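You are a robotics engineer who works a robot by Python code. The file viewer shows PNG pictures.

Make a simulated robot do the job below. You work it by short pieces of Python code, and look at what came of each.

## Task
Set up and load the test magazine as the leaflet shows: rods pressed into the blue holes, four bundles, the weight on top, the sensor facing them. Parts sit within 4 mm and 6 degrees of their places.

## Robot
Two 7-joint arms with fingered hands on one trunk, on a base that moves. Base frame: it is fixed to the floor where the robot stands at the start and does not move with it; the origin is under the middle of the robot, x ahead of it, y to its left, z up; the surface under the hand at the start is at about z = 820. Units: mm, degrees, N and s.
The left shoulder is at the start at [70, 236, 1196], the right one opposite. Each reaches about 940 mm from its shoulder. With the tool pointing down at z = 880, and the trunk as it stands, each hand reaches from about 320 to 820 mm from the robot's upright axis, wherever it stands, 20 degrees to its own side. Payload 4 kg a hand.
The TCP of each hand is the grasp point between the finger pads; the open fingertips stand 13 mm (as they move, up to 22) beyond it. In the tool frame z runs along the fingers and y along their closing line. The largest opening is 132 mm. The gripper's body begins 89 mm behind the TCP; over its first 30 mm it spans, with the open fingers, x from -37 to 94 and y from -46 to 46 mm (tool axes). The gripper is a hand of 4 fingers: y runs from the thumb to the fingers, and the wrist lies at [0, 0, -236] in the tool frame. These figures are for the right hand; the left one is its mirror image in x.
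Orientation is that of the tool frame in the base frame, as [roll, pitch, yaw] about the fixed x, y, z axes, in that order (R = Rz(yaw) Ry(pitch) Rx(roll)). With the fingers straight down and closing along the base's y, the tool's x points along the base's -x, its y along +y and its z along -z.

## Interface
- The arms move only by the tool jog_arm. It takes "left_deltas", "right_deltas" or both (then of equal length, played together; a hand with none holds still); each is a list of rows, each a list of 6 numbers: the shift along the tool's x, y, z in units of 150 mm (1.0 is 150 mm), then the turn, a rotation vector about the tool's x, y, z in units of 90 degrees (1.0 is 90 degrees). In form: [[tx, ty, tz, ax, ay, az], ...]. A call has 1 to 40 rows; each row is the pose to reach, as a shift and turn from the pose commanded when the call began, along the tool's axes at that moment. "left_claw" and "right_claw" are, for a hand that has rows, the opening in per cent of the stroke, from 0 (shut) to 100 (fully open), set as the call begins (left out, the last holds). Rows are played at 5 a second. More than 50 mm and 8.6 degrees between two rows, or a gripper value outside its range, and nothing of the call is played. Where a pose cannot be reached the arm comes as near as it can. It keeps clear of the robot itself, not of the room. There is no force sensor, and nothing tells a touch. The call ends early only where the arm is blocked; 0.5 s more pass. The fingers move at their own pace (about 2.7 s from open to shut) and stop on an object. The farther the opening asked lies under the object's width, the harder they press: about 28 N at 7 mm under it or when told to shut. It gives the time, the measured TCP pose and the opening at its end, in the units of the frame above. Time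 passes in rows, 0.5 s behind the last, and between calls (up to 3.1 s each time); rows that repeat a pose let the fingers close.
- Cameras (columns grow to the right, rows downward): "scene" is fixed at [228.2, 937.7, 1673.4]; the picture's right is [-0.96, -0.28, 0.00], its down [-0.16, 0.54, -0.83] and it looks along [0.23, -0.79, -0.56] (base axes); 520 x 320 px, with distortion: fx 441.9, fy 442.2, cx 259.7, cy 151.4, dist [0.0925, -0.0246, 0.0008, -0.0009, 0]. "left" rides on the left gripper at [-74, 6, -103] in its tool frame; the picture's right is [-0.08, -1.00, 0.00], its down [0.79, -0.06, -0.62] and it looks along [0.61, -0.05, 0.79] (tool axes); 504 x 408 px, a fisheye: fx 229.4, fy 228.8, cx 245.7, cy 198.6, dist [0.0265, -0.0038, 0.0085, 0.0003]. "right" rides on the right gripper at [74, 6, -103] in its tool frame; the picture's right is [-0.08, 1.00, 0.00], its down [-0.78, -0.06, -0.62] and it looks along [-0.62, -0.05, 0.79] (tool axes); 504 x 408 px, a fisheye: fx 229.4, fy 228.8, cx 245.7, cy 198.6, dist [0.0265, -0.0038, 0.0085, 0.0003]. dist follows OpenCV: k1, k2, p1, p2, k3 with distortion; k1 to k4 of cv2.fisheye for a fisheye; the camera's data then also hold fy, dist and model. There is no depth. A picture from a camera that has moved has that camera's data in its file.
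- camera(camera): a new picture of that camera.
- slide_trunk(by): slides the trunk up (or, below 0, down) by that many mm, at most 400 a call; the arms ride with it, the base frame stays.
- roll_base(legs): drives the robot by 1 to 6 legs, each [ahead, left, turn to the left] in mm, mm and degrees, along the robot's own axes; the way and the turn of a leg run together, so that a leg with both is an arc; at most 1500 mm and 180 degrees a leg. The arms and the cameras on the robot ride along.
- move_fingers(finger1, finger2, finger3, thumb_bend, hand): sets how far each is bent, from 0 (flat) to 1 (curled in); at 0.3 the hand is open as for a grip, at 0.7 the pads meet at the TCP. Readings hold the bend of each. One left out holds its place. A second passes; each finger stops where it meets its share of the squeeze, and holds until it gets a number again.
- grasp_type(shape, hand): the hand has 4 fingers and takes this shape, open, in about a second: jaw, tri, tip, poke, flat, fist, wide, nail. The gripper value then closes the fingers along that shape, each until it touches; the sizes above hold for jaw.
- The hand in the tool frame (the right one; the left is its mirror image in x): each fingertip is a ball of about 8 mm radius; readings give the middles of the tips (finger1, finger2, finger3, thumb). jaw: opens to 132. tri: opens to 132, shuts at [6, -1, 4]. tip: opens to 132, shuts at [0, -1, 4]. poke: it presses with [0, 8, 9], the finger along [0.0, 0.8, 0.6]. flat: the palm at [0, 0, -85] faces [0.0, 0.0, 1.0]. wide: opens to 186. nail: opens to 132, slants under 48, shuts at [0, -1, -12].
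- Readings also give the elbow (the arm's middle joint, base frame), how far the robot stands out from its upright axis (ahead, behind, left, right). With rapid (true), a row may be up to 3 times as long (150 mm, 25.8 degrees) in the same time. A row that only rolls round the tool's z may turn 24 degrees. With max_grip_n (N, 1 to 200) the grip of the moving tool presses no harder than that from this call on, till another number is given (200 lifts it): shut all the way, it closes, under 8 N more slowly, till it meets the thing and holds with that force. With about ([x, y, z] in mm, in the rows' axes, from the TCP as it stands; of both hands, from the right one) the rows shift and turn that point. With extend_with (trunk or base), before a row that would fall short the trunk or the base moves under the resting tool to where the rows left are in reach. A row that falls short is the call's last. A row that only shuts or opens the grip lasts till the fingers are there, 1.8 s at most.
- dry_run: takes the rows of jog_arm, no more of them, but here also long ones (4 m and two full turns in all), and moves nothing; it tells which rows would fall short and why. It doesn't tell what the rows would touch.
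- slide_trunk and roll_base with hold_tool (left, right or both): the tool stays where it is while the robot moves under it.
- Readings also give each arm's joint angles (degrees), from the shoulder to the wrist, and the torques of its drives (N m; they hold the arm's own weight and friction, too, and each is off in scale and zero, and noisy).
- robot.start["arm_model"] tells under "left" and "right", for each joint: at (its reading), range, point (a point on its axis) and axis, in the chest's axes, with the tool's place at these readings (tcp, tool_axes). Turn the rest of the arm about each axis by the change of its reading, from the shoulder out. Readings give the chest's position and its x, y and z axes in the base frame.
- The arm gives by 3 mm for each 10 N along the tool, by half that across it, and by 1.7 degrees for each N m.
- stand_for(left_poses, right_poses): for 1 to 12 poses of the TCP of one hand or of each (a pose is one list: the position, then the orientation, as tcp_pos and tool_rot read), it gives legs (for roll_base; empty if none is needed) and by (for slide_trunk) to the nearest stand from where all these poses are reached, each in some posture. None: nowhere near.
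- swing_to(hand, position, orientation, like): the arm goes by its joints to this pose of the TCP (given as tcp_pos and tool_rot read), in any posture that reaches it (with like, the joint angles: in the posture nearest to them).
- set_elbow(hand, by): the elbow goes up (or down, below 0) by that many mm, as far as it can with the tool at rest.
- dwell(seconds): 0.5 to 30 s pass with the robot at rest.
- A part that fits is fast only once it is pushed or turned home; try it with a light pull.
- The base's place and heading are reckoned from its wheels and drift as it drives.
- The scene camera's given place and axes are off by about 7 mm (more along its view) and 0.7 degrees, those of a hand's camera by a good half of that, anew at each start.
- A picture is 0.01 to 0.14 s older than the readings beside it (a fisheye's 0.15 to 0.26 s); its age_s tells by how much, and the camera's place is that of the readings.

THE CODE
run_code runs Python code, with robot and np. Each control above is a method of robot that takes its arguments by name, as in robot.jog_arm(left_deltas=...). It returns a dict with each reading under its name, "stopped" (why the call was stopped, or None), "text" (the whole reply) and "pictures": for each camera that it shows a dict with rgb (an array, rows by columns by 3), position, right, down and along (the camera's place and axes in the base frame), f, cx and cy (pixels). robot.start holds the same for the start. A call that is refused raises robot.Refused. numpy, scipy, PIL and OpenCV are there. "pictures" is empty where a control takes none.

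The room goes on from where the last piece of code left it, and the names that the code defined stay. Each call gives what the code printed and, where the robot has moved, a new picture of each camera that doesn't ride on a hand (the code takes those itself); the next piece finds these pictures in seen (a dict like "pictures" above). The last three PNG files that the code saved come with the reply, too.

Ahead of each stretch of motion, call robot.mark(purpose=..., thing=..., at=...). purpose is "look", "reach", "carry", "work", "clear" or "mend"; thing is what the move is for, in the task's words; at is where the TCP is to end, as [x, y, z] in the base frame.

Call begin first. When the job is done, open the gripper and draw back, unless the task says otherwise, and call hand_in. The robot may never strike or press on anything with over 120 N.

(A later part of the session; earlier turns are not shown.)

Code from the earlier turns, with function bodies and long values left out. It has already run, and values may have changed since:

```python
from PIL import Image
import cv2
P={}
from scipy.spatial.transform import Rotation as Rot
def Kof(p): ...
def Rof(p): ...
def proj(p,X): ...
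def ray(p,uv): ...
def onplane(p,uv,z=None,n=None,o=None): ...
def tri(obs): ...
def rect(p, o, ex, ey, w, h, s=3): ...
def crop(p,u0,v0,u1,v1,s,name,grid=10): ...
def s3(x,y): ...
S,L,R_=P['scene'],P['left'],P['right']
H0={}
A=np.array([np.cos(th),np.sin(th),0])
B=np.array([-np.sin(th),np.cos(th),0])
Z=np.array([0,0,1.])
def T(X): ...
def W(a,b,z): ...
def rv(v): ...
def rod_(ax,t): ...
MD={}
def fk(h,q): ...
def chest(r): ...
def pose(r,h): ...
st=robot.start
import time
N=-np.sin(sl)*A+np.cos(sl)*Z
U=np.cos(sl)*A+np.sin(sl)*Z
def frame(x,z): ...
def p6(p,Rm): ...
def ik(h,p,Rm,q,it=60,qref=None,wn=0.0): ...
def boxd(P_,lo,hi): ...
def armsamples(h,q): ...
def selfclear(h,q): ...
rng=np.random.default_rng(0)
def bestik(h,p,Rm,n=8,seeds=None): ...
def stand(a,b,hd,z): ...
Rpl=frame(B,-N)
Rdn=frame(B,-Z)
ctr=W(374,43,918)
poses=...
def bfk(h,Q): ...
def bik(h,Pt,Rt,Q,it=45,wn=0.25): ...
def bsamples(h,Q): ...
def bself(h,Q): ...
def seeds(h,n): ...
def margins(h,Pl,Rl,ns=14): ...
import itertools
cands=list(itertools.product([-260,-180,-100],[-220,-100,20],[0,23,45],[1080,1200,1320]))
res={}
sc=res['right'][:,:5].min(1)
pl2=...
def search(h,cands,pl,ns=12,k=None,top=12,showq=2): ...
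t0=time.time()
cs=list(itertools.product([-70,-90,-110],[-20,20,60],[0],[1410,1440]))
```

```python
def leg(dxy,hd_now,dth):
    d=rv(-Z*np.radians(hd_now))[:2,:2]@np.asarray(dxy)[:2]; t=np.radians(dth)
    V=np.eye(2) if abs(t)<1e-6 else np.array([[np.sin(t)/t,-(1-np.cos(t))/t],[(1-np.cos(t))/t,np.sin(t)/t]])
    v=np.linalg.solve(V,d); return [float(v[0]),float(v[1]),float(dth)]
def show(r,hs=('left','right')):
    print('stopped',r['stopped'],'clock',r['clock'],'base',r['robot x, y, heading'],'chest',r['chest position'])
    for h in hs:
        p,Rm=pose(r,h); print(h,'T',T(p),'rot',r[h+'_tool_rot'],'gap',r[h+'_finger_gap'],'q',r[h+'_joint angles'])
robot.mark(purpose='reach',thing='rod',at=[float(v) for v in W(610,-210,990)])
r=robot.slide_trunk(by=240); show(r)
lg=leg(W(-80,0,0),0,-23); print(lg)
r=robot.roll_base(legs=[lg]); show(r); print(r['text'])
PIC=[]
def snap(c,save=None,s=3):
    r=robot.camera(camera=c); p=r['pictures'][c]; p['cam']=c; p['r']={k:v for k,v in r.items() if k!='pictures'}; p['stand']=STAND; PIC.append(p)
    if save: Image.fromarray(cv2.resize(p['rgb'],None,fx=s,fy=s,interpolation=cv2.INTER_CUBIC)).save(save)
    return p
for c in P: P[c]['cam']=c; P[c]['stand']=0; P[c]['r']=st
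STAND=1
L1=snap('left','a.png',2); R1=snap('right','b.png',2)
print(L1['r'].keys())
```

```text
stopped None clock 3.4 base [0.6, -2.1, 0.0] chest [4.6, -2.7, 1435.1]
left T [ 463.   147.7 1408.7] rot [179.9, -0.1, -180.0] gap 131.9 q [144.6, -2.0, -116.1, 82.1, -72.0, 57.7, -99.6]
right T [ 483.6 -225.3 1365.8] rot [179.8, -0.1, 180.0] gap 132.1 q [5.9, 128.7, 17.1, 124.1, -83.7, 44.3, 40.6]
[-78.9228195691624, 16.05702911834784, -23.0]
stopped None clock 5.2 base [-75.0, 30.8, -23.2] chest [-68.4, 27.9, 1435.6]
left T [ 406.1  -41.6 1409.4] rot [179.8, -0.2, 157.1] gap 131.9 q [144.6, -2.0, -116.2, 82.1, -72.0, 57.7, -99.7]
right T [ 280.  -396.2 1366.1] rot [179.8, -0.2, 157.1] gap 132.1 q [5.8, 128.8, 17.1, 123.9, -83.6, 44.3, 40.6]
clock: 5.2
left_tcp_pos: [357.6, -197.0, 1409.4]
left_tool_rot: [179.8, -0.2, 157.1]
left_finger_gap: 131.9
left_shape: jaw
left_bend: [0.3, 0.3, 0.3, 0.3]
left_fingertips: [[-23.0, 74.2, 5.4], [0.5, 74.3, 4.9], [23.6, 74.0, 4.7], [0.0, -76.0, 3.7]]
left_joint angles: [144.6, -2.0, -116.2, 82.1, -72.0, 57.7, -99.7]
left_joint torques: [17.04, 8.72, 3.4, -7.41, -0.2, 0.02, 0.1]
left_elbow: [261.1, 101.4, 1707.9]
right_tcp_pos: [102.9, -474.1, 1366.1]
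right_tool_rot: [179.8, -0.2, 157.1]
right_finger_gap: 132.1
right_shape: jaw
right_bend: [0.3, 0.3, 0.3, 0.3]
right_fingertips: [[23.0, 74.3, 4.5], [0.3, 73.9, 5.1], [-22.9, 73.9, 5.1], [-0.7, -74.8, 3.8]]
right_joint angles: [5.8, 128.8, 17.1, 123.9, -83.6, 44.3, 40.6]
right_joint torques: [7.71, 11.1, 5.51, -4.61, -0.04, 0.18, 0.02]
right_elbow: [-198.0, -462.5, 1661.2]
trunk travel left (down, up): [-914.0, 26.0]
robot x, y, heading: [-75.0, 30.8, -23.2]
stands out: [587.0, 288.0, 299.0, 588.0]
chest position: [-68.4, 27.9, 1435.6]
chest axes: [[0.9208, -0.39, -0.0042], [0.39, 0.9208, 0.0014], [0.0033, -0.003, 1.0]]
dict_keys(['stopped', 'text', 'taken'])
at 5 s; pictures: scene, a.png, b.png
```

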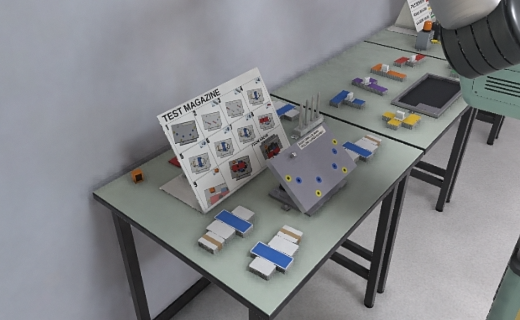

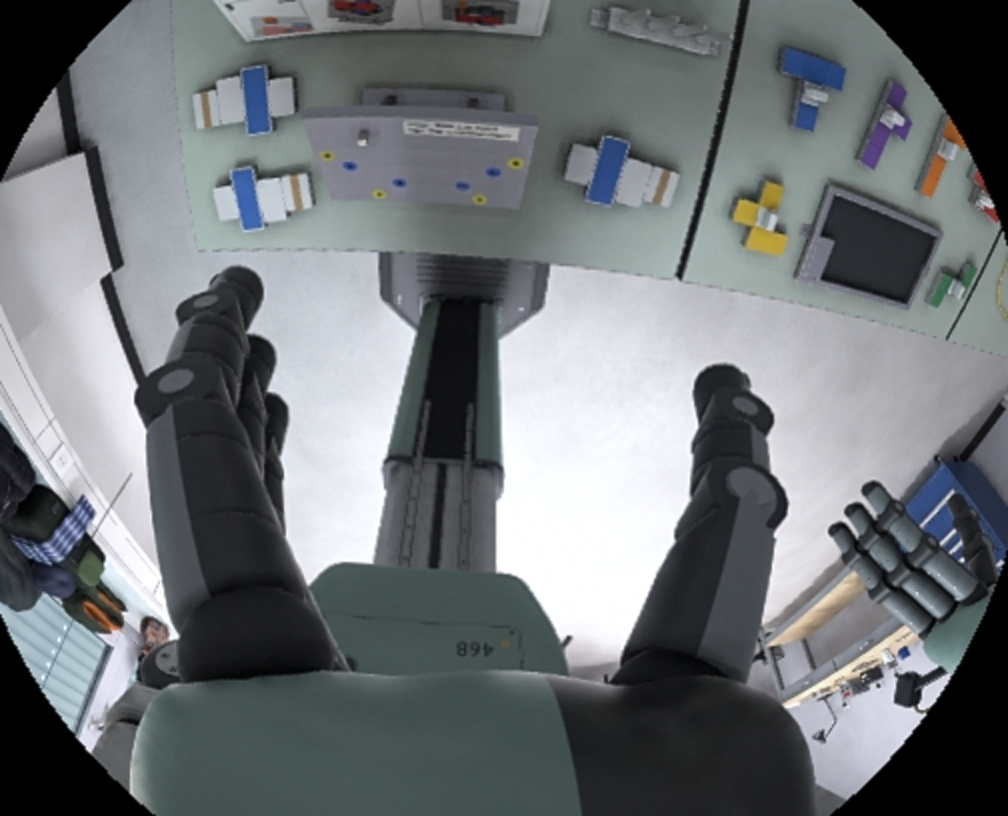

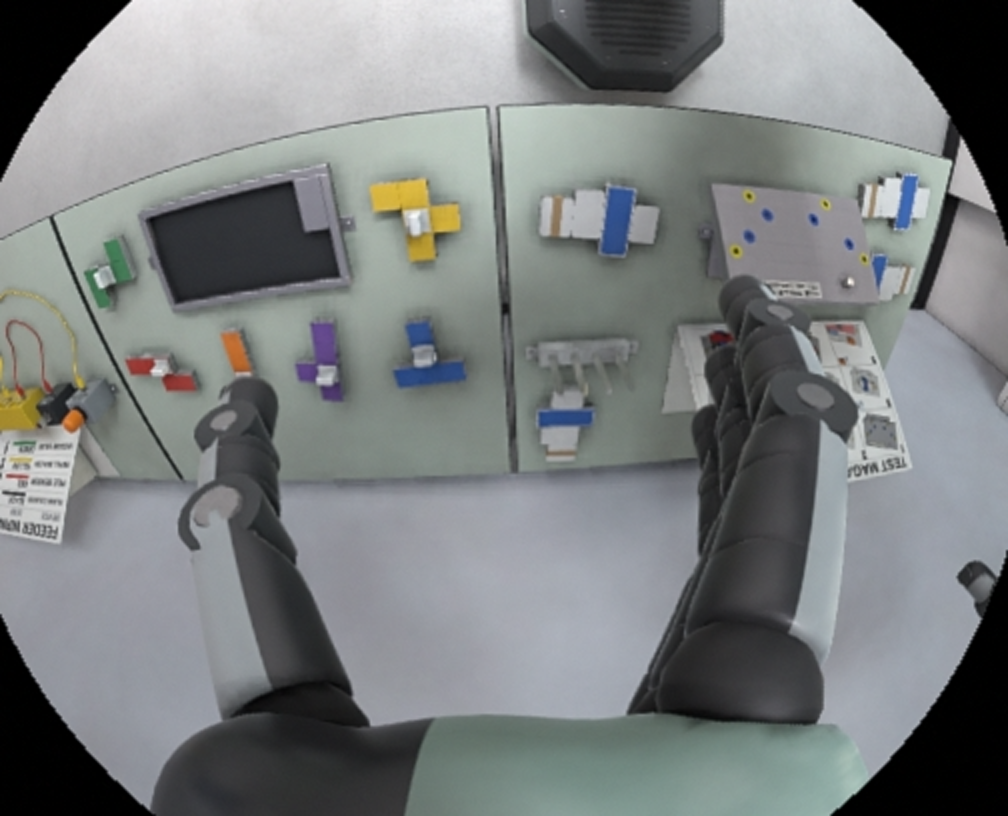

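```python
from scipy.spatial.transform import Slerp
LAST=r
CMD={h:pose(r,h) for h in ('left','right')}
KR=5.8
def dense(wps,blend):
    # wps: list of (p,R,v); first is start. corner blending by quadratic bezier
    n=len(wps); out=[]
    def lerp(a,b,t):
        return (a[0]+(b[0]-a[0])*t, rv(Rot.from_matrix(b[1]@a[1].T).as_rotvec()*t)@a[1])
    def ln(a,b): return np.hypot(np.linalg.norm(b[0]-a[0]),KR*np.degrees(Rot.from_matrix(b[1]@a[1].T).magnitude()))
    Ls=[max(ln(wps[i],wps[i+1]),1e-6) for i in range(n-1)]
    bl=[0]+[min(wps[i][3] if len(wps[i])>3 else blend,Ls[i-1]*0.5,Ls[i]*0.5) for i in range(1,n-1)]+[0]
    for i in range(n-1):
        a,b=wps[i],wps[i+1]; t0=bl[i]/Ls[i]; t1=1-bl[i+1]/Ls[i]
        for t in np.linspace(t0,t1,max(3,int(Ls[i]*(t1-t0)/4))): out.append(lerp(a,b,t)+(b[2],))
        if i<n-2 and bl[i+1]>0:
            e=lerp(a,b,t1); f=lerp(b,wps[i+2],bl[i+1]/Ls[i+1])
            for t in np.linspace(0,1,16)[1:-1]: out.append(lerp(lerp(e,b,t),lerp(b,f,t),t)+(b[2] if t<0.5 else wps[i+2][2],))
    ds=np.array([ln(out[i],out[i+1]) for i in range(len(out)-1)])
    return out,ds,lerp
def plan(start,wps,blend=60,acc=500):
    w=[(start[0],start[1],0)]+[(np.asarray(x[0],float),x[1],x[2] if len(x)>2 else 240)+tuple(x[3:]) for x in wps]
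    out,ds,lerp=dense(w,blend); v=np.array([o[2] for o in out],float); v[0]=v[-1]=0
    for i in range(len(ds)): v[i+1]=min(v[i+1],np.sqrt(v[i]**2+2*acc*ds[i]))
    for i in range(len(ds)-1,-1,-1): v[i]=min(v[i],np.sqrt(v[i+1]**2+2*acc*ds[i]))
    tt=np.r_[0,np.cumsum(2*ds/np.maximum(v[:-1]+v[1:],1e-6))]
    n=max(1,int(np.ceil(tt[-1]/0.2))); res=[]
    for t in np.linspace(0,tt[-1],n+1)[1:]:
        i=min(np.searchsorted(tt,t,'right')-1,len(ds)-1); f=np.clip((t-tt[i])/max(tt[i+1]-tt[i],1e-9),0,1); res.append(lerp(out[i],out[i+1],f))
    res[-1]=(w[-1][0],w[-1][1]); return res
def torows(start,ps):
    p0,R0=start
    return [[float(x) for x in np.r_[R0.T@(p-p0)/150,np.degrees(Rot.from_matrix(R0.T@Rm).as_rotvec())/90]] for p,Rm in ps]
def dry(h,wps,blend=60):
    ps=plan(CMD[h],wps,blend); k=max(1,int(np.ceil(len(ps)/39))); ps=ps[k-1::k]+([ps[-1]] if len(ps)%k else [])
    print(len(ps),robot.dry_run(**{h+'_deltas':torows(CMD[h],ps)})['text'])
def err(r,h):
    p,Rm=pose(r,h); c,Rc_=CMD[h]; return Rc_.T@(p-c),np.degrees(Rot.from_matrix(Rc_.T@Rm).as_rotvec())
def rep(r,h):
    p,Rm=pose(r,h); e=err(r,h)
    print(h,'stop',r['stopped'],'t',r['clock'],'T',T(p),'err(tool)',e[0],e[1].round(2).tolist(),'gap',r[h+'_finger_gap'],'q',np.array(r[h+'_joint angles']).astype(int),'chz',r['chest position'][2])
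def play(paths,claws={},**kw):
    global LAST
    n=max(len(v) for v in paths.values()); paths={h:v+[v[-1]]*(n-len(v)) for h,v in paths.items()}
    k=int(np.ceil(n/40)); m=int(np.ceil(n/k))
    for i in range(0,n,m):
        a={h+'_deltas':torows(CMD[h],v[i:i+m]) for h,v in paths.items()}
        if i==0: a.update({h+'_claw':float(c) for h,c in claws.items() if c is not None})
        r=robot.jog_arm(**a,**kw); LAST=r
        for h,v in paths.items(): CMD[h]=v[i:i+m][-1]
        if r['stopped']:
            print('STOPPED',r['text'])
            for h in paths: rep(r,h); CMD[h]=pose(r,h)
            return r
    for h in paths: rep(r,h)
    return r
def go(h,wps,claw=None,blend=60,hold=0,**kw):
    ps=plan(CMD[h],wps,blend); return play({h:ps+[ps[-1]]*hold},{h:claw},**kw)
def mark(pu,thing,at): robot.mark(purpose=pu,thing=thing,at=[round(float(v),1) for v in at])
def snap(c,save=None,s=3):
    r=robot.camera(camera=c); p=r['pictures'][c]; p['cam']=c; p['r']={k:v for k,v in LAST.items() if k!='pictures'}; p['stand']=STAND; p['cmd']=CMD.get(c); PIC.append(p)
    if save: Image.fromarray(cv2.resize(p['rgb'],None,fx=s,fy=s,interpolation=cv2.INTER_CUBIC)).save(save)
    return p
for p in (L1,R1):
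    p['r']=r; t,Rr=pose(r,p['cam']); print(Rr.T@(p['position']-t),(Rof(p)@Rr).round(4).tolist())
pre=W(600,-215,1010)
dry('right',[(pre,Rdn)])
dry('right',[(pre,Rdn),(W(610,-210,925),Rdn),(W(610,-210,990),Rdn),(W(450,-150,1120),frame(B,-N-Z)),(H0['bB']+N*150,Rpl),(H0['bB']+N*80,Rpl)])
c,Rb=chest(r)
m,Q=margins('right',np.array([Rb.T@(pre-c)]*6),np.array([Rb.T@Rdn]*6),3); print(m,Q)
```

```text
[ -75.2    5.7 -102.4] [[-0.0759, -0.9971, -0.0011], [0.7839, -0.059, -0.6181], [0.6163, -0.0478, 0.7861]]
[  74.     5.4 -103.9] [[-0.0779, 0.997, 0.0015], [-0.7854, -0.0604, -0.6161], [-0.6141, -0.0491, 0.7877]]
18 right hand would fall short: row 13, 14, 15, 16, 17, 18 (row 13: joint 1, 2 at its end (1 is at the shoulder); short by 20.0 mm and 3.0 degrees; another posture of the arm reaches the last pose; with extend_with the robot looks for a place from which the rows are in reach)
right fingertips at the last pose, as now bent (base frame): [[542.0, -438.0, 1008.0], [533.0, -459.0, 1008.0], [524.0, -480.0, 1008.0], [396.0, -401.0, 1009.0]]
33 right hand would fall short: row 13, 14, 15, 16, 17, 18, 19, 20, 21, 22, 23, 24, 25, 26, 27, 28, 29, 30, 31, 32, 33 (row 13: joint 1, 2 at its end (1 is at the shoulder); short by 28.0 mm and 5.0 degrees; another posture of the arm reaches the last pose; with extend_with the robot looks for a place from which the rows are in reach)
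right fingertips at the last pose, as now bent (base frame): [[364.0, -48.0, 1002.0], [355.0, -70.0, 1002.0], [346.0, -91.0, 1002.0], [250.0, -25.0, 907.0]]
[  9.4   9.3 -99.    5.3   6.8   9.3] [[  84.2   14.3 -105.5   39.7  -74.6    9.2  117.5]
 [  84.1   14.3 -105.3   39.6  -74.7    9.   117.4]
 [  74.1    8.6 -147.     2.    84.   114.  -104.2]
 [  81.4  -17.7   96.1   36.4   78.2    2.  -109.3]
 [  82.3   14.2  -99.3   37.4  -77.2    4.2  114.3]
 [  84.1   14.3 -105.3   39.6  -74.7    9.   117.4]]
at 5 s; pictures: scene
```

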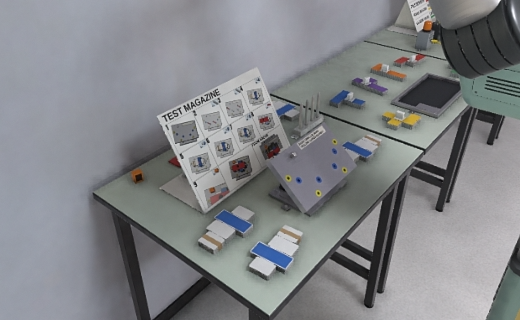

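```python
def toch(r,p,Rm):
    c,Rb=chest(r); return Rb.T@(p-c),Rb.T@Rm
def track(h,q,ps,r=None,wn=0.15,verbose=True):
    r=r or LAST; out=[]
    for p,Rm in ps:
        pc,Rc_=toch(r,p,Rm); Q,e=bik(h,pc[None],Rc_[None],np.array(q,float)[None],it=14,wn=wn); q=Q[0]; out.append(np.r_[q,e[0],bself(h,Q)[0]])
    out=np.array(out)
    if verbose: print(out[::max(1,len(out)//10)].astype(int)); print(out[-1].astype(int))
    return out
def swingpath(h,q0,q1,r=None,n=11):
    r=r or LAST; c,Rb=chest(r); Q=np.linspace(q0,q1,n); t,Rr,pts,axs=bfk(h,Q)
    for i in range(n): print(T(Rb@t[i]+c).astype(int),'z',T(Rb@Rr[i][:,2]).round(1),'elbow',T(Rb@pts[i,3]+c).astype(int),int(bself(h,Q[i:i+1])[0]))
pre=W(550,-245,1050)
pc,Rc_=toch(LAST,pre,Rdn)
for q0 in ([50,5,0,50,0,-90,0],[55,20,-30,55,-50,-80,50],[50,25,20,55,30,-90,-20]):
    q,e=ik('right',pc,Rc_,q0); print(q,e)
q1,e=ik('right',pc,Rc_,[55,20,-30,55,-50,-80,50])
swingpath('right',np.array(LAST['right_joint angles']),q1)
ps=plan((pre,Rdn),[(W(610,-210,975),Rdn),(W(610,-210,925),Rdn),(W(610,-210,990),Rdn),(W(450,-150,1100),frame(B,-N-Z)),(H0['bB']+N*150,Rpl),(H0['bB']+N*80,Rpl)])
_=track('right',q1,ps)
```

```text
[  33.9   -1.4    5.3   81.1   -9.8 -115.     5.3] 0.22690232938705238
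[  33.9   -1.5    5.5   81.1  -10.2 -115.     5.6] 0.28658415139318594
[  33.7   -0.1    2.3   81.3   -3.1 -114.9    1. ] 0.0009129605032240635
[ 276 -392 1369] z [-0.  0. -1.] elbow [   1 -499 1662] 251
[ 366 -409 1367] z [ 0.3  0.1 -0.9] elbow [   0 -543 1597] 282
[ 450 -432 1382] z [ 0.6  0.2 -0.8] elbow [   6 -571 1524] 303
[ 519 -468 1399] z [ 0.8  0.1 -0.6] elbow [  21 -581 1448] 312
[ 569 -516 1400] z [ 0.9 -0.  -0.4] elbow [  44 -574 1374] 305
[ 601 -561 1372] z [ 0.9 -0.2 -0.3] elbow [  72 -548 1306] 284
[ 618 -584 1311] z [ 0.9 -0.4 -0.4] elbow [ 105 -506 1248] 253
[ 623 -566 1226] z [ 0.7 -0.4 -0.5] elbow [ 138 -450 1203] 217
[ 616 -499 1139] z [ 0.5 -0.4 -0.8] elbow [ 169 -382 1173] 181
[ 593 -386 1074] z [ 0.3 -0.2 -0.9] elbow [ 195 -307 1160] 146
[ 550 -244 1049] z [ 0.  0. -1.] elbow [ 212 -228 1164] 116
[[  34    0    3   79   -7 -113    4    0  118]
 [  36    0    1   72   -5 -108    4    0  121]
 [  40   -1    0   59   -4 -100    5    0  127]
 [  42   -1   -1   48   -4  -91    6    0  131]
 [  41   -1    0   57   -5  -98    6    0  127]
 [  33   -2   -1   74   -4 -104    7    0  113]
 [  26   -2   -4   89   -2 -107    7    0  104]
 [  21   -1   -8  101    0 -110    7    0  101]
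 [  16    1  -12  112    3 -111    9    0  105]
 [  12    5  -19  121    5 -111   15    0  113]
 [   9   10  -28  126    5 -108   25    0  126]
 [   9   16  -39  128    3 -105   38    0  125]
 [  13   21  -52  129    0 -103   55    0  121]
 [  20   23  -65  129   -5 -103   73    0  116]
 [  28   20  -78  126  -10 -105   89    0   94]
 [  33   15  -89  123  -14 -108  103    0   76]
 [  37   11  -96  115  -15 -104  111    0  101]
 [  39   12  -97  111  -14  -99  111    0  131]
 [  39   12  -98  110  -13  -98  111    0  138]]
[ 39  12 -98 110 -13 -98 111   0 138]
at 5 s; pictures: none, as the robot has not moved
```

```python
pre=W(580,-235,1025); Rpre=frame(B,-Z+0.15*A)
pc,Rc_=toch(LAST,pre,Rpre); q1,e=ik('right',pc,Rc_,[42,8,-25,62,-35,-90,35]); print(q1,e)
def swing(h,p,Rm,q):
    global LAST
    v=p6(p,Rm); r=robot.swing_to(hand=h,position=v[:3],orientation=v[3:],like=[float(x) for x in q]); LAST=r; CMD[h]=(np.array(p,float),Rm); rep(r,h); return r
def shape(h,s):
    global LAST
    r=robot.grasp_type(shape=s,hand=h); LAST=r; rep(r,h); print(r[h+'_fingertips'],r[h+'_bend']); return r
mark('reach','rod',W(610,-210,925))
r=swing('right',pre,Rpre,q1)
r=shape('right','tip')
R2=snap('right','a.png',3)
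```

```text
[  34.5   -4.3   14.4   76.5  -43.1 -104.8   31. ] 0.2700716507085365
right stop None t 11.5 T [ 580.9 -235.3 1025.2] err(tool) [-0.3  0.9 -0.1] [0.03, -0.08, -0.11] gap 132.1 q [  34   -4   14   77  -43 -105   31] chz 1435.3
right stop None t 12.4 T [ 581.  -235.5 1025.3] err(tool) [-0.5  1.  -0.1] [0.03, -0.18, -0.13] gap 132.2 q [  34   -4   14   77  -43 -105   31] chz 1435.3
[[22.8, 101.2, -10.7], [0.3, 73.9, 5.1], [-23.0, 101.3, -11.3], [0.9, -75.9, 3.7]] [0.03, 0.3, 0.01, 0.26]
at 12 s; pictures: scene, a.png
```

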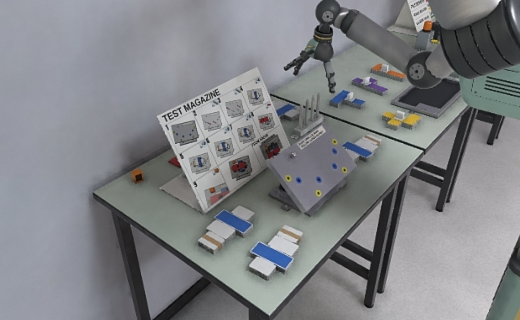

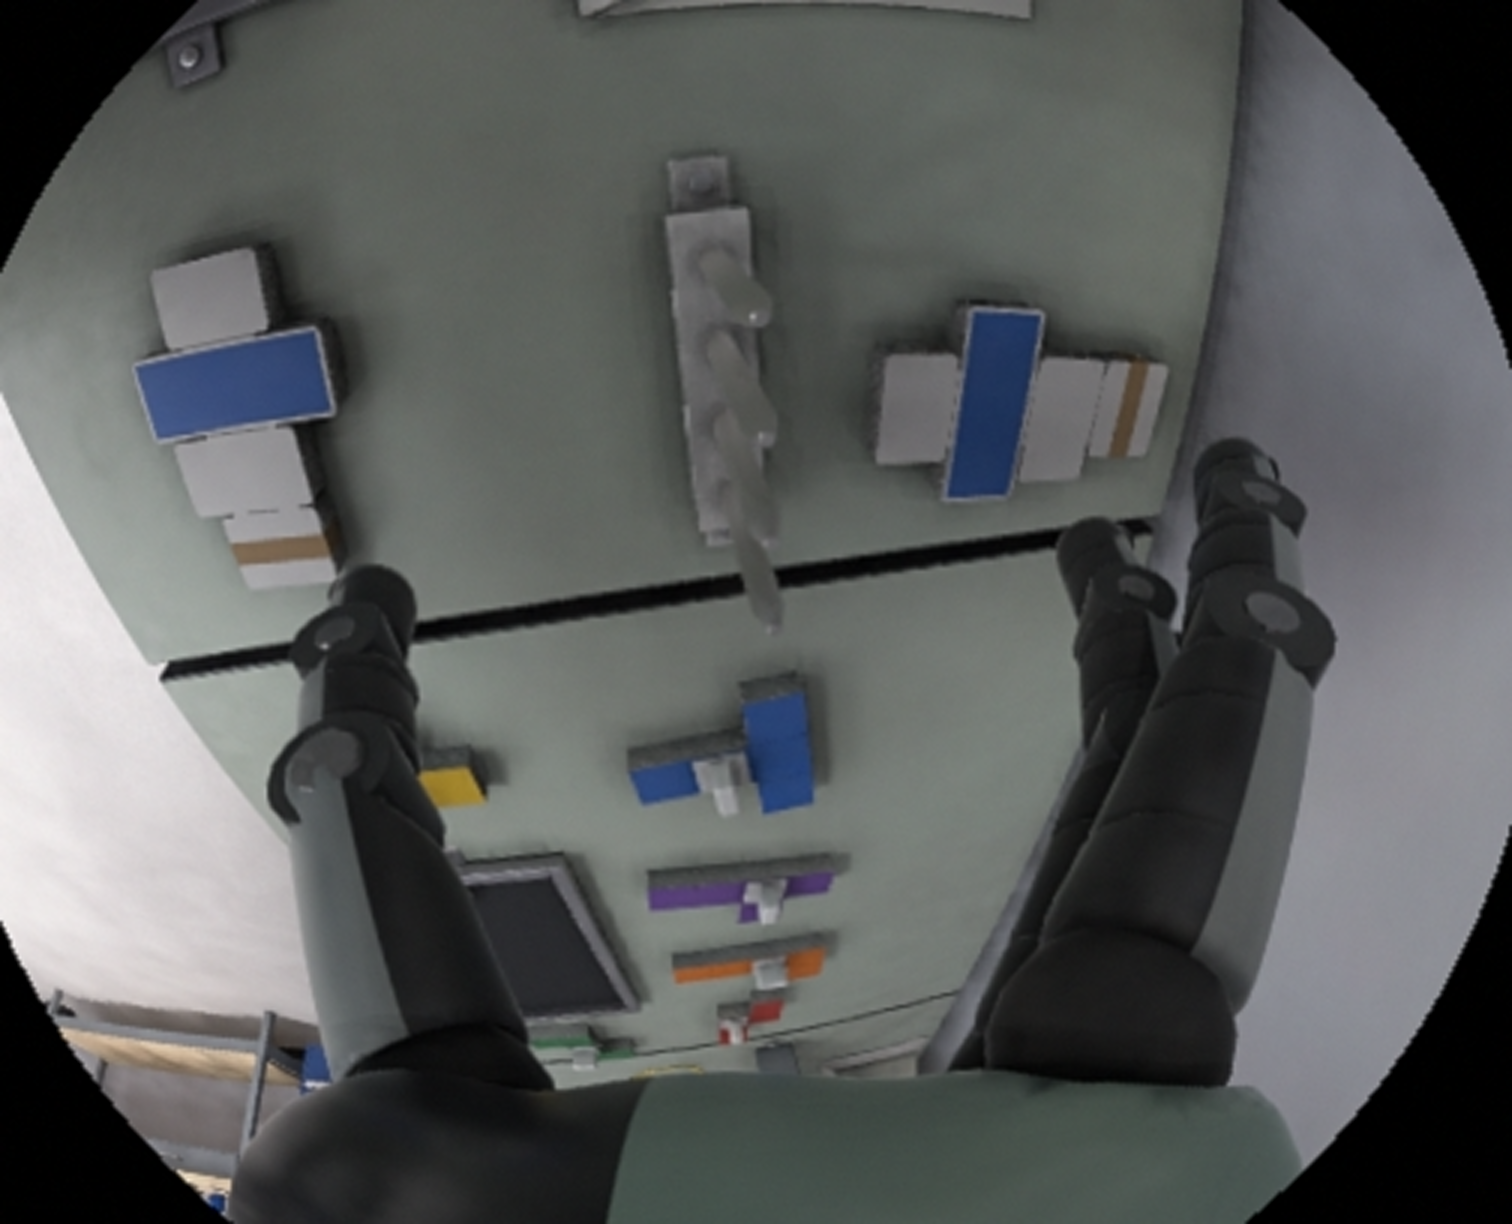

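```python
S1=seen['scene']; S1['cam']='scene'; S1['stand']=0
crop(R2,210,45,280,135,12,'a.png')
crop(R2,210,125,280,220,12,'b.png')
crop(S1,275,0,365,130,9,'c.png')
t,Rr=pose(LAST,'right'); print(Rr.T@(R2['position']-t),(Rof(R2)@Rr).round(4).tolist())
t,Rr=CMD['right']; print(Rr.T@(R2['position']-t),(Rof(R2)@Rr).round(4).tolist())
```

```text
[  73.8    5.6 -103.5] [[-0.0767, 0.9971, -0.0006], [-0.7867, -0.0609, -0.6144], [-0.6126, -0.0467, 0.789]]
[  73.6    6.6 -103.4] [[-0.0745, 0.9972, -0.0003], [-0.7848, -0.0588, -0.6169], [-0.6152, -0.0458, 0.787]]
at 12 s; pictures: a.png, b.png, c.png
```

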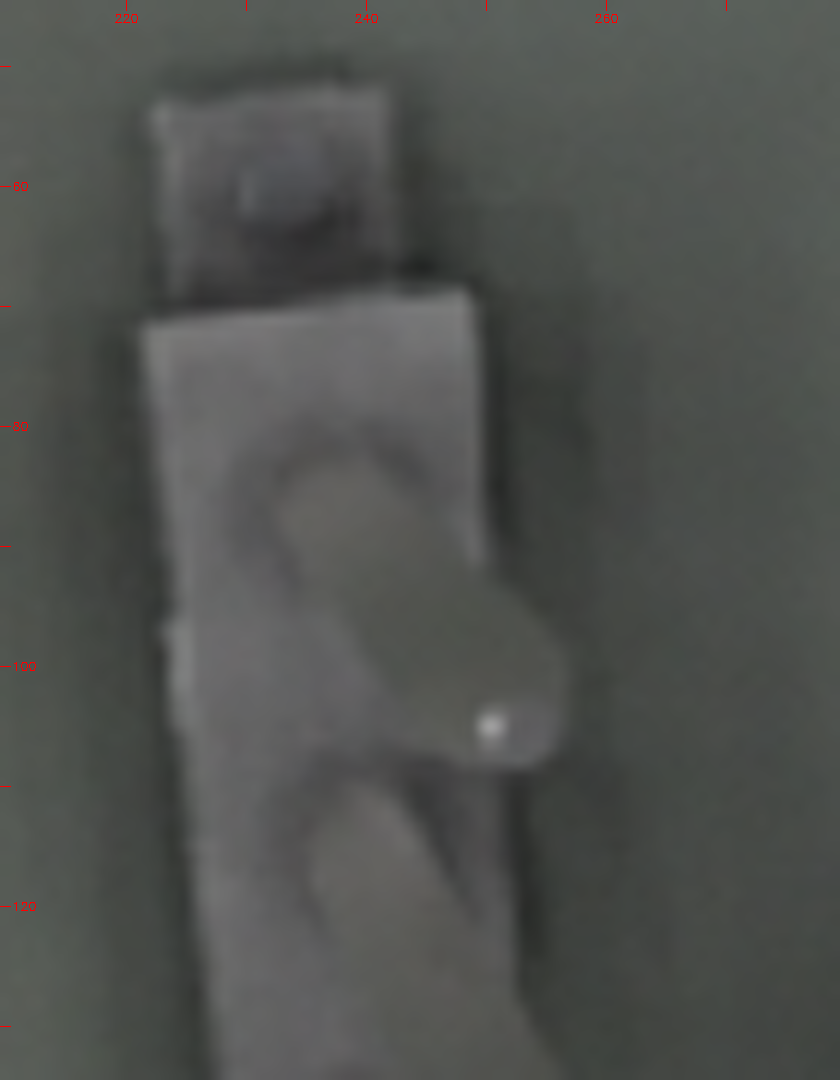

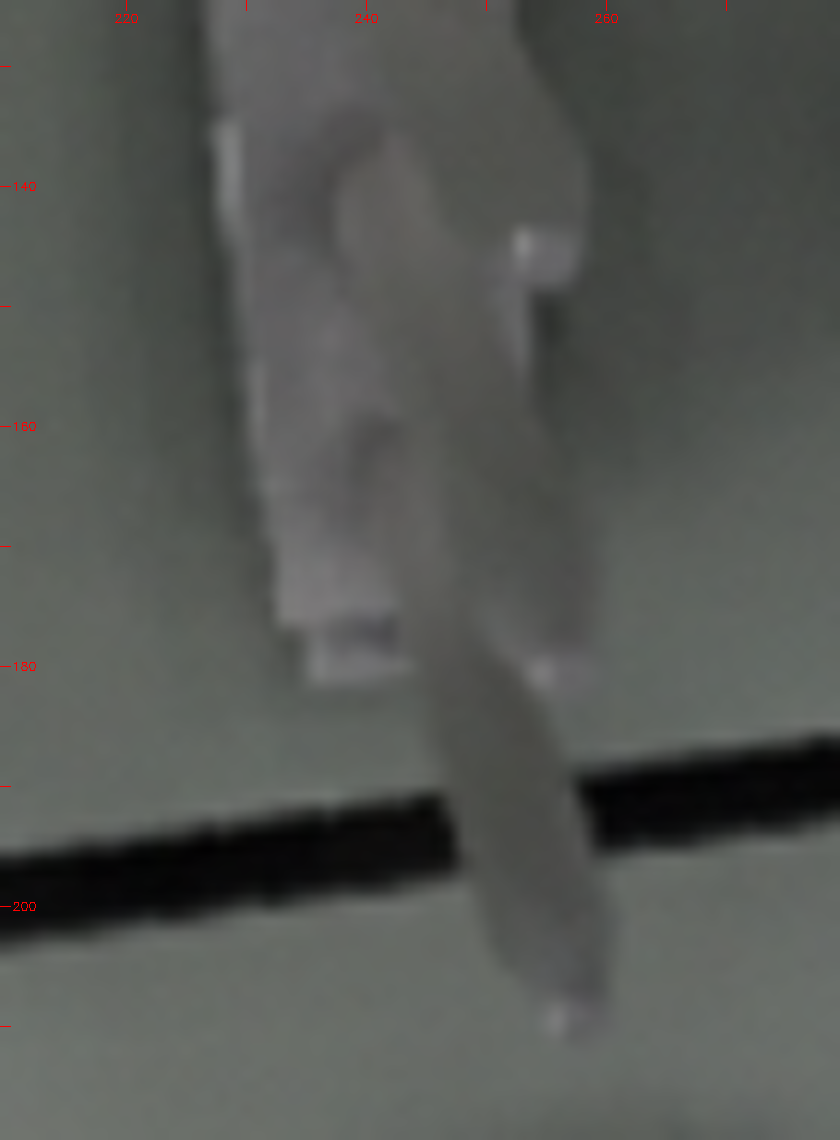

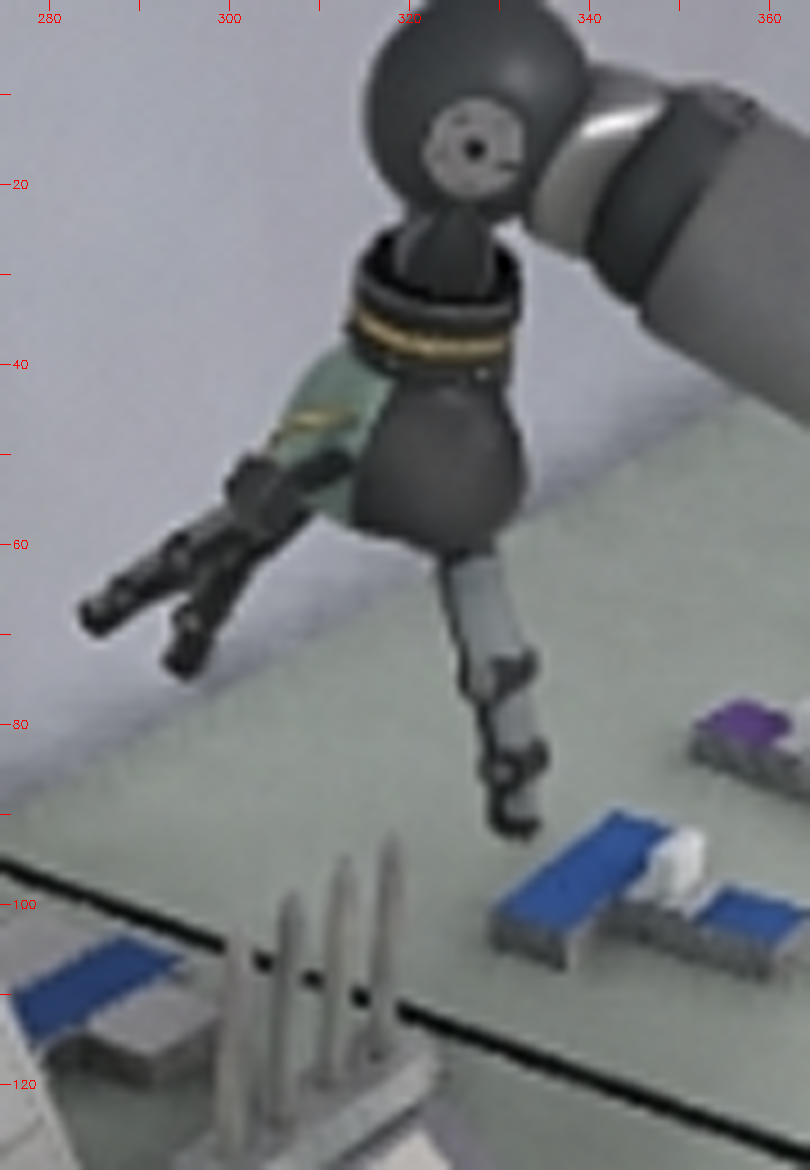

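```python
from scipy import ndimage as ndi
for c in P: PIC.insert(0,P[c])
for i,p in enumerate(PIC): p['id']=i
CAL={c:np.zeros(6) for c in ('scene','left','right')}; SOFF={0:np.zeros(3),1:np.zeros(3)}; PN={}; REF=1
def corr(p,cal=None,soff=None,pn=None):
    cal=CAL[p['cam']] if cal is None else cal; so=SOFF.get(p['stand'],np.zeros(3)) if soff is None else soff
    pn=PN.get(p.get('id'),np.zeros(6)) if pn is None else pn
    d=cal+pn; Rm=Rof(p).T; pos=p['position']+Rm@d[:3]; Rm=Rm@rv(np.radians(d[3:]))
    if p['cam']!='scene':
        Rz=rv(Z*np.radians(so[2])); pos=Rz@pos+np.r_[so[:2],0]; Rm=Rz@Rm
    q=dict(p); q['position']=pos; q['right'],q['down'],q['along']=Rm.T; return q
def ringfind(p,X,col,n=N,u=U,half=15):
    q=corr(p); X=np.array(X,float); ex=np.cross(u,n)
    for it in range(3):
        hf=half+6 if it==0 else half
        o=X-ex*hf+u*hf; im=rect(q,o,ex,-u,2*hf,2*hf,4).astype(float)
        s=(im[...,2]-im[...,0]) if col=='b' else ((im[...,0]+im[...,1])/2-im[...,2])
        bg=np.median(np.r_[s[0],s[-1],s[:,0],s[:,-1]]); s=s-bg; pk=np.percentile(s,97)
        if pk<15: return None
        m=ndi.binary_fill_holes(s>pk*0.5); lab,k=ndi.label(m)
        if k==0: return None
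        m=lab==(1+np.argmax(np.bincount(lab.ravel())[1:])); cy,cx=ndi.center_of_mass(m)
        X=o+ex*(cx+0.5)/4-u*(cy+0.5)/4
    d=2*np.sqrt(m.sum()/np.pi)/4; yy,xx=np.nonzero(m); ev=np.linalg.eigvalsh(np.cov(xx,yy))
    return proj(q,X),d,np.sqrt(ev[0]/ev[1])
OBS=[]; PT={k:v.copy() for k,v in H0.items() if k!='peg'}
def addholes(p,verbose=True):
    out=[]
    for k in ['yA','bA','yB','bB','bC','yC','bD','yD']:
        uv=proj(corr(p),PT[k])
        if not(4<uv[0]<p['rgb'].shape[1]-4 and 4<uv[1]<p['rgb'].shape[0]-4): continue
        f=ringfind(p,PT[k],k[0])
        if f is None: continue
        ok=f[2]>0.8 and 13<f[1]<26
        out.append((k,round(f[1],1),round(f[2],2),ok))
        if ok: OBS[:]=[o for o in OBS if not(o[0]==p['id'] and o[1]==k)]+[(p['id'],k,f[0],0.25)]
    if verbose: print(p['id'],p['cam'],out)
def bluefind(p,C,ang,z,n=Z,e0=None,show=None):
    # C centre of the blue panel; ang: direction (deg, table frame) of the brown end
    q=corr(p); C=np.array(C,float)
    if e0 is None: C[2]=z; ex=np.cos(np.radians(ang))*A+np.sin(np.radians(ang))*B
    else: ex=e0
    ey=np.cross(n,ex); s_=3
    o=C-ex*40-ey*70; im=rect(q,o,ex,ey,80,140,s_).astype(float); s=im[...,2]-im[...,0]
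    pk=np.median(s[150:270,90:150]); 
    if pk<25: return None
    m=s>(pk+np.median(s[s<pk/3]))/2; lab,k=ndi.label(m); m=lab==(1+np.argmax(np.bincount(lab.ravel())[1:]))
    c=max(cv2.findContours(m.astype(np.uint8),cv2.RETR_EXTERNAL,cv2.CHAIN_APPROX_NONE)[0],key=len)[:,0].astype(float)
    (cx,cy),(w,h_),an=cv2.minAreaRect(c.astype(np.float32)); fill=m.sum()/(w*h_)
    bx=cv2.boxPoints(((cx,cy),(w,h_),an)); an2=np.arctan2(bx[:,1]-cy,bx[:,0]-cx); bx=bx[np.argsort(an2)]
    lines=[]
    for i in range(4):
        a,b=bx[i],bx[(i+1)%4]; d=(b-a)/np.linalg.norm(b-a); nn=np.array([d[1],-d[0]]); t=(c-a)@d/np.linalg.norm(b-a); sel=(abs((c-a)@nn)<9)&(t>0.15)&(t<0.85)
        if sel.sum()<10: return None
        mu=c[sel].mean(0); dv=np.linalg.svd(c[sel]-mu)[2][0]; nv=np.array([dv[1],-dv[0]]); nv*=np.sign(nv@nn); lines.append((nv,nv@mu+0.5))
    cs=[np.linalg.solve([lines[i-1][0],lines[i][0]],[lines[i-1][1],lines[i][1]]) for i in range(4)]
    X=np.array([o+ex*(x+0.5)/s_+ey*(y+0.5)/s_ for x,y in cs])
    return proj(q,X),X,fill
BUN={'B1':(W(468,308,838),90),'B2':(W(313,334,838),-88),'B3':(W(387,-217,838),-95),'B4':(W(742,-285,838),-2)}
def addblue(p,names):
    for k in names:
        f=bluefind(p,BUN[k][0],BUN[k][1],838)
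        if f is None: print(p['id'],k,None); continue
        X=f[1]; print(p['id'],k,T(X.mean(0)),round(np.linalg.norm(X[0]-X[1]),1),round(np.linalg.norm(X[1]-X[2]),1),round(f[2],2))
        for i in range(4):
            OBS[:]=[o for o in OBS if not(o[0]==p['id'] and o[1]==f'{k}_{i}')]+[(p['id'],f'{k}_{i}',f[0][i],0.45)]; PT.setdefault(f'{k}_{i}',X[i])
for p in PIC: addholes(p)
print([(p['id'],p['cam']) for p in PIC])
addblue(S,['B1','B2']); addblue(L,['B1']); addblue(R_,['B3','B4']); addblue(L1,['B1','B2','B3']); addblue(R1,['B2','B3','B4']); addblue(R2,['B3','B4'])
def add(p,k,uv,s=0.6,X=None):
    OBS[:]=[o for o in OBS if not(o[0]==p['id'] and o[1]==k)]+[(p['id'],k,np.array(uv,float),s)]
    if X is not None: PT.setdefault(k,np.array(X,float))
for k,uv,b in [('r1',(252.3,105.3),-209),('r2',(254.7,145.5),-246),('r3',(256,180.5),-283),('r4',(257,209.3),-320)]: add(R2,k,uv,0.5,W(610,b,943))
for k,uv in [('r1',(230.8,188)),('r2',(208,181.5)),('r4',(161.5,168.5))]: add(R_,k,uv,0.6)
for k,uv in [('r1',(301.2,102.5)),('r2',(306.7,99.3)),('r3',(312.9,95)),('r4',(318.3,92))]: add(S,k,uv,0.8)
def ba(verbose=True,spn=(0.6,0.1)):
    from scipy.sparse import lil_matrix
    cnt={}
    for o in OBS: cnt[o[1]]=cnt.get(o[1],0)+1
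    ks=[k for k in cnt if cnt[k]>1]; obs=[o for o in OBS if o[1] in ks]; ids=sorted({o[0] for o in obs}); cams=list(CAL); sts=[s for s in SOFF if s!=REF]
    ix={}; x0=[]
    def reg(k,v): ix[k]=slice(len(x0),len(x0)+len(v)); x0.extend(v)
    for c in cams: reg(('c',c),CAL[c])
    for s in sts: reg(('s',s),SOFF[s])
    for i in ids: reg(('p',i),PN.get(i,np.zeros(6)))
    for k in ks: reg(('x',k),PT[k])
    by={i:[o for o in obs if o[0]==i] for i in ids}
    def picres(x,i):
        p=PIC[i]; q=corr(p,x[ix['c',p['cam']]],x[ix['s',p['stand']]] if p['stand'] in sts else np.zeros(3),x[ix['p',i]])
        X=np.array([x[ix['x',o[1]]] for o in by[i]]); return ((proj(q,X)-np.array([o[2] for o in by[i]]))/np.array([o[3] for o in by[i]])[:,None]).ravel()
    pw=np.zeros(len(x0))
    for c in cams: pw[ix['c',c]]=1/np.array([5,5,8,.5,.5,.5] if c=='scene' else [2.5,2.5,2.5,.3,.3,.3])
    for s in sts: pw[ix['s',s]]=1/np.array([8,8,1.]) if (s<=1 and REF<=1) else 1/np.array([40,40,3.])
    for i in ids: pw[ix['p',i]]=1/np.array([spn[0]]*3+[spn[1]]*3)*(20 if PIC[i]['cam']=='scene' else 1)
    x=np.array(x0,float)
    for it in range(6):
        Hh=np.diag(pw**2+1e-8); g=pw**2*x; rs={}
        for i in ids:
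            p=PIC[i]; r0=picres(x,i); rs[i]=r0
            cols=list(range(*ix['c',p['cam']].indices(len(x))))+list(range(*ix['p',i].indices(len(x))))+(list(range(*ix['s',p['stand']].indices(len(x)))) if p['stand'] in sts else [])
            J=np.zeros((len(r0),len(x)))
            for c in cols:
                y=x.copy(); y[c]+=1e-3; J[:,c]=(picres(y,i)-r0)/1e-3
            for d in range(3):
                y=x.copy()
                for o in by[i]: y[ix['x',o[1]].start+d]+=1e-3
                dr=(picres(y,i)-r0)/1e-3
                for j,o in enumerate(by[i]): J[2*j:2*j+2,ix['x',o[1]].start+d]=dr[2*j:2*j+2]
            w=1/np.maximum(1,abs(r0)/2); Hh+=J.T@(J*w[:,None]); g+=J.T@(r0*w)
        x-=np.linalg.solve(Hh,g)
    sd=np.sqrt(np.diag(np.linalg.inv(Hh))); global SD; SD={k:sd[ix['x',k]] for k in ks}
    for c in cams: CAL[c]=x[ix['c',c]].copy()
    for s in sts: SOFF[s]=x[ix['s',s]].copy()
    for i in ids: PN[i]=x[ix['p',i]].copy()
    for k in ks: PT[k]=x[ix['x',k]].copy()
    if verbose:
        for c in cams: print(c,CAL[c].round(2).tolist(),sd[ix['c',c]].round(2).tolist())
        print('stands',{s:SOFF[s].round(2).tolist() for s in sts})
        print('rms',{i:round(float(np.sqrt((rs[i]**2).mean())),2) for i in ids})
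        print('bad',[(i,o[1],rs[i][2*j:2*j+2].round(1).tolist()) for i in ids for j,o in enumerate(by[i]) if abs(rs[i][2*j:2*j+2]).max()>3])
ba()
for k in SD: print(k,T(PT[k]),SD[k])
```

```text
0 right [('yA', np.float64(19.5), np.float64(0.92), np.True_), ('bA', np.float64(19.3), np.float64(0.91), np.True_), ('yB', np.float64(19.4), np.float64(0.87), np.True_), ('bB', np.float64(18.7), np.float64(0.94), np.True_), ('bC', np.float64(18.7), np.float64(0.98), np.True_), ('yC', np.float64(18.8), np.float64(0.95), np.True_), ('bD', np.float64(18.8), np.float64(1.0), np.True_), ('yD', np.float64(18.6), np.float64(0.99), np.True_)]
1 left [('yA', np.float64(19.1), np.float64(0.94), np.True_), ('bA', np.float64(19.6), np.float64(0.9), np.True_), ('yB', np.float64(20.4), np.float64(0.81), np.True_), ('bB', np.float64(20.4), np.float64(0.84), np.True_), ('bC', np.float64(20.4), np.float64(0.86), np.True_), ('yC', np.float64(20.8), np.float64(0.75), np.False_), ('bD', np.float64(20.6), np.float64(0.83), np.True_), ('yD', np.float64(20.0), np.float64(0.82), np.True_)]
2 scene [('yA', np.float64(20.3), np.float64(0.95), np.True_), ('bA', np.float64(21.1), np.float64(0.93), np.True_), ('yB', np.float64(20.2), np.float64(0.95), np.True_), ('bB', np.float64(20.6), np.float64(0.94), np.True_), ('bC', np.float64(20.0), np.float64(0.93), np.True_), ('yC', np.float64(19.8), np.float64(0.92), np.True_), ('bD', np.float64(20.0), np.float64(0.93), np.True_), ('yD', np.float64(19.7), np.float64(0.92), np.True_)]
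3 left [('yA', np.float64(19.1), np.float64(0.98), np.True_), ('bA', np.float64(20.4), np.float64(0.92), np.True_), ('yB', np.float64(19.8), np.float64(0.86), np.True_), ('bB', np.float64(19.6), np.float64(0.91), np.True_), ('bC', np.float64(20.5), np.float64(0.92), np.True_), ('yC', np.float64(20.3), np.float64(0.85), np.True_), ('bD', np.float64(20.1), np.float64(0.95), np.True_), ('yD', np.float64(19.8), np.float64(0.91), np.True_)]
4 right [('yA', np.float64(19.5), np.float64(0.98), np.True_), ('bA', np.float64(19.0), np.float64(0.91), np.True_), ('yB', np.float64(19.3), np.float64(0.9), np.True_), ('bB', np.float64(18.9), np.float64(0.95), np.True_), ('bC', np.float64(19.4), np.float64(0.96), np.True_), ('yC', np.float64(19.5), np.float64(0.97), np.True_), ('bD', np.float64(19.3), np.float64(0.96), np.True_), ('yD', np.float64(19.3), np.float64(0.98), np.True_)]
5 right []
[(0, 'right'), (1, 'left'), (2, 'scene'), (3, 'left'), (4, 'right'), (5, 'right')]
2 B1 [466.  307.4 838. ] 37.5 99.4 0.96
2 B2 [309.9 337.1 838. ] 38.0 99.7 0.97
1 B1 [467.4 305.5 838. ] 37.6 98.2 0.98
0 B3 [ 386.7 -219.5  838. ] 38.3 99.5 0.98
0 B4 [ 749.4 -292.6  838. ] 38.8 100.5 0.97
3 B1 [469.8 307.7 838. ] 35.5 98.1 0.95
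3 B2 [315.5 339.3 838. ] 37.2 98.4 0.96
3 B3 [ 379.7 -209.5  838. ] 37.4 99.1 0.96
4 B2 [324.3 317.  838. ] 43.0 102.3 0.94
4 B3 [ 392.5 -226.7  838. ] 38.0 100.5 0.96
4 B4 [ 751.7 -297.6  838. ] 40.4 101.1 0.93
5 B3 [ 372.6 -223.1  838. ] 38.9 102.6 0.98
5 B4 [ 733.7 -294.8  838. ] 37.5 101.0 0.98
scene [-0.06, 1.57, 10.97, 0.2, -0.02, 0.29] [4.04, 3.95, 5.53, 0.18, 0.17, 0.25]
left [1.77, 2.17, -3.28, 0.06, 0.41, 0.03] [1.6, 1.8, 1.76, 0.18, 0.18, 0.16]
right [1.34, -4.07, 0.72, 0.51, 0.54, 0.34] [1.35, 1.77, 1.72, 0.16, 0.13, 0.16]
stands {0: [2.62, -2.45, 0.1]}
rms {0: 0.32, 1: 0.28, 2: 0.35, 3: 0.46, 4: 0.55, 5: 0.23}
bad []
yA [395.  158.9 934.7] [1.8 1.9 2.2]
bA [378.2 133.4 920.5] [1.8 1.9 2.2]
yB [330.6 104.  880.3] [1.8 1.9 2.3]
bB [351.4  71.7 898.2] [1.7 1.8 2.2]
bC [350.8 -12.1 898.4] [1.6 1.6 2.2]
yC [329.3 -36.1 880.6] [1.6 1.6 2.3]
bD [376.6 -50.7 920.7] [1.5 1.5 2.2]
yD [393.1 -76.4 934.9] [1.4 1.5 2.2]
B1_0 [521.2 285.8 837.9] [2.4 2.4 3. ]
B1_1 [519.8 323.1 837.5] [2.5 2.5 3. ]
B1_2 [420.9 318.6 837.7] [2.4 2.5 2.8]
B1_3 [422.7 281.9 837.7] [2.3 2.4 2.8]
B2_0 [264.  347.9 838.5] [2.5 2.7 2.8]
B2_1 [267.4 309.6 837.2] [2.4 2.6 2.8]
B2_2 [367.5 318.5 836.2] [2.5 2.6 2.8]
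B2_3 [363.7 356.2 838.5] [2.5 2.7 2.8]
B3_0 [ 336.1 -192.9  838.9] [1.5 1.5 2.7]
B3_1 [ 331.4 -230.6  838.9] [1.4 1.4 2.7]
B3_2 [ 430.2 -240.7  839.4] [1.3 1.3 2.7]
B3_3 [ 433.8 -204.3  838.1] [1.3 1.3 2.7]
B4_0 [ 715.6 -336.3  839. ] [1.7 1.9 3.4]
B4_1 [ 752.1 -338.2  840.4] [1.9 2.1 3.5]
B4_2 [ 759.6 -239.7  839. ] [2.5 1.9 4.2]
B4_3 [ 723.2 -237.4  838.2] [2.1 1.7 3.9]
r1 [ 604.2 -205.7  945. ] [1.4 1.3 2.8]
r2 [ 604.1 -241.8  944.5] [1.3 1.4 2.8]
r3 [ 603.1 -277.   946.7] [1.3 3.5 5.4]
r4 [ 602.6 -313.8  945. ] [1.2 1.6 2.6]
at 12 s; pictures: none, as the robot has not moved
```

```python
_snap=snap
def snap(c,save=None,s=3):
    p=_snap(c,save,s); p['id']=len(PIC)-1; return p
tp=PT['r1'].copy(); tp[2]=966
r=go('right',[(tp,Rdn,150)],claw=30,hold=3)
print(r['right_fingertips'],r['right_bend'])
R3=snap('right','a.png',3)
addblue(R3,['B3','B4'])
q=corr(R3); print({k:proj(q,PT[k]) for k in ('r1','r2','r3','r4')})
crop(R3,200,80,300,290,6,'b.png')
```

```text
right stop None t 14.5 T [ 605.7 -206.1  965.9] err(tool) [-0.4  1.5  0.1] [-0.2, -0.3, -0.0] gap 42.7 q [ 43   0   4  51 -35 -95  33] chz 1435.3
[[22.0, 101.7, -11.3], [0.0, 25.3, 5.1], [-23.3, 101.1, -10.4], [0.1, -32.8, 2.6]] [0.03, 0.6, 0.02, 0.55]
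6 B3 [ 380.4 -216.5  838. ] 37.8 99.8 0.98
6 B4 None
{'r1': array([240.8, 176.7]), 'r2': array([245.1, 218.3]), 'r3': array([247.2, 251.3]), 'r4': array([249.4, 274. ])}
at 15 s; pictures: scene, a.png, b.png
```

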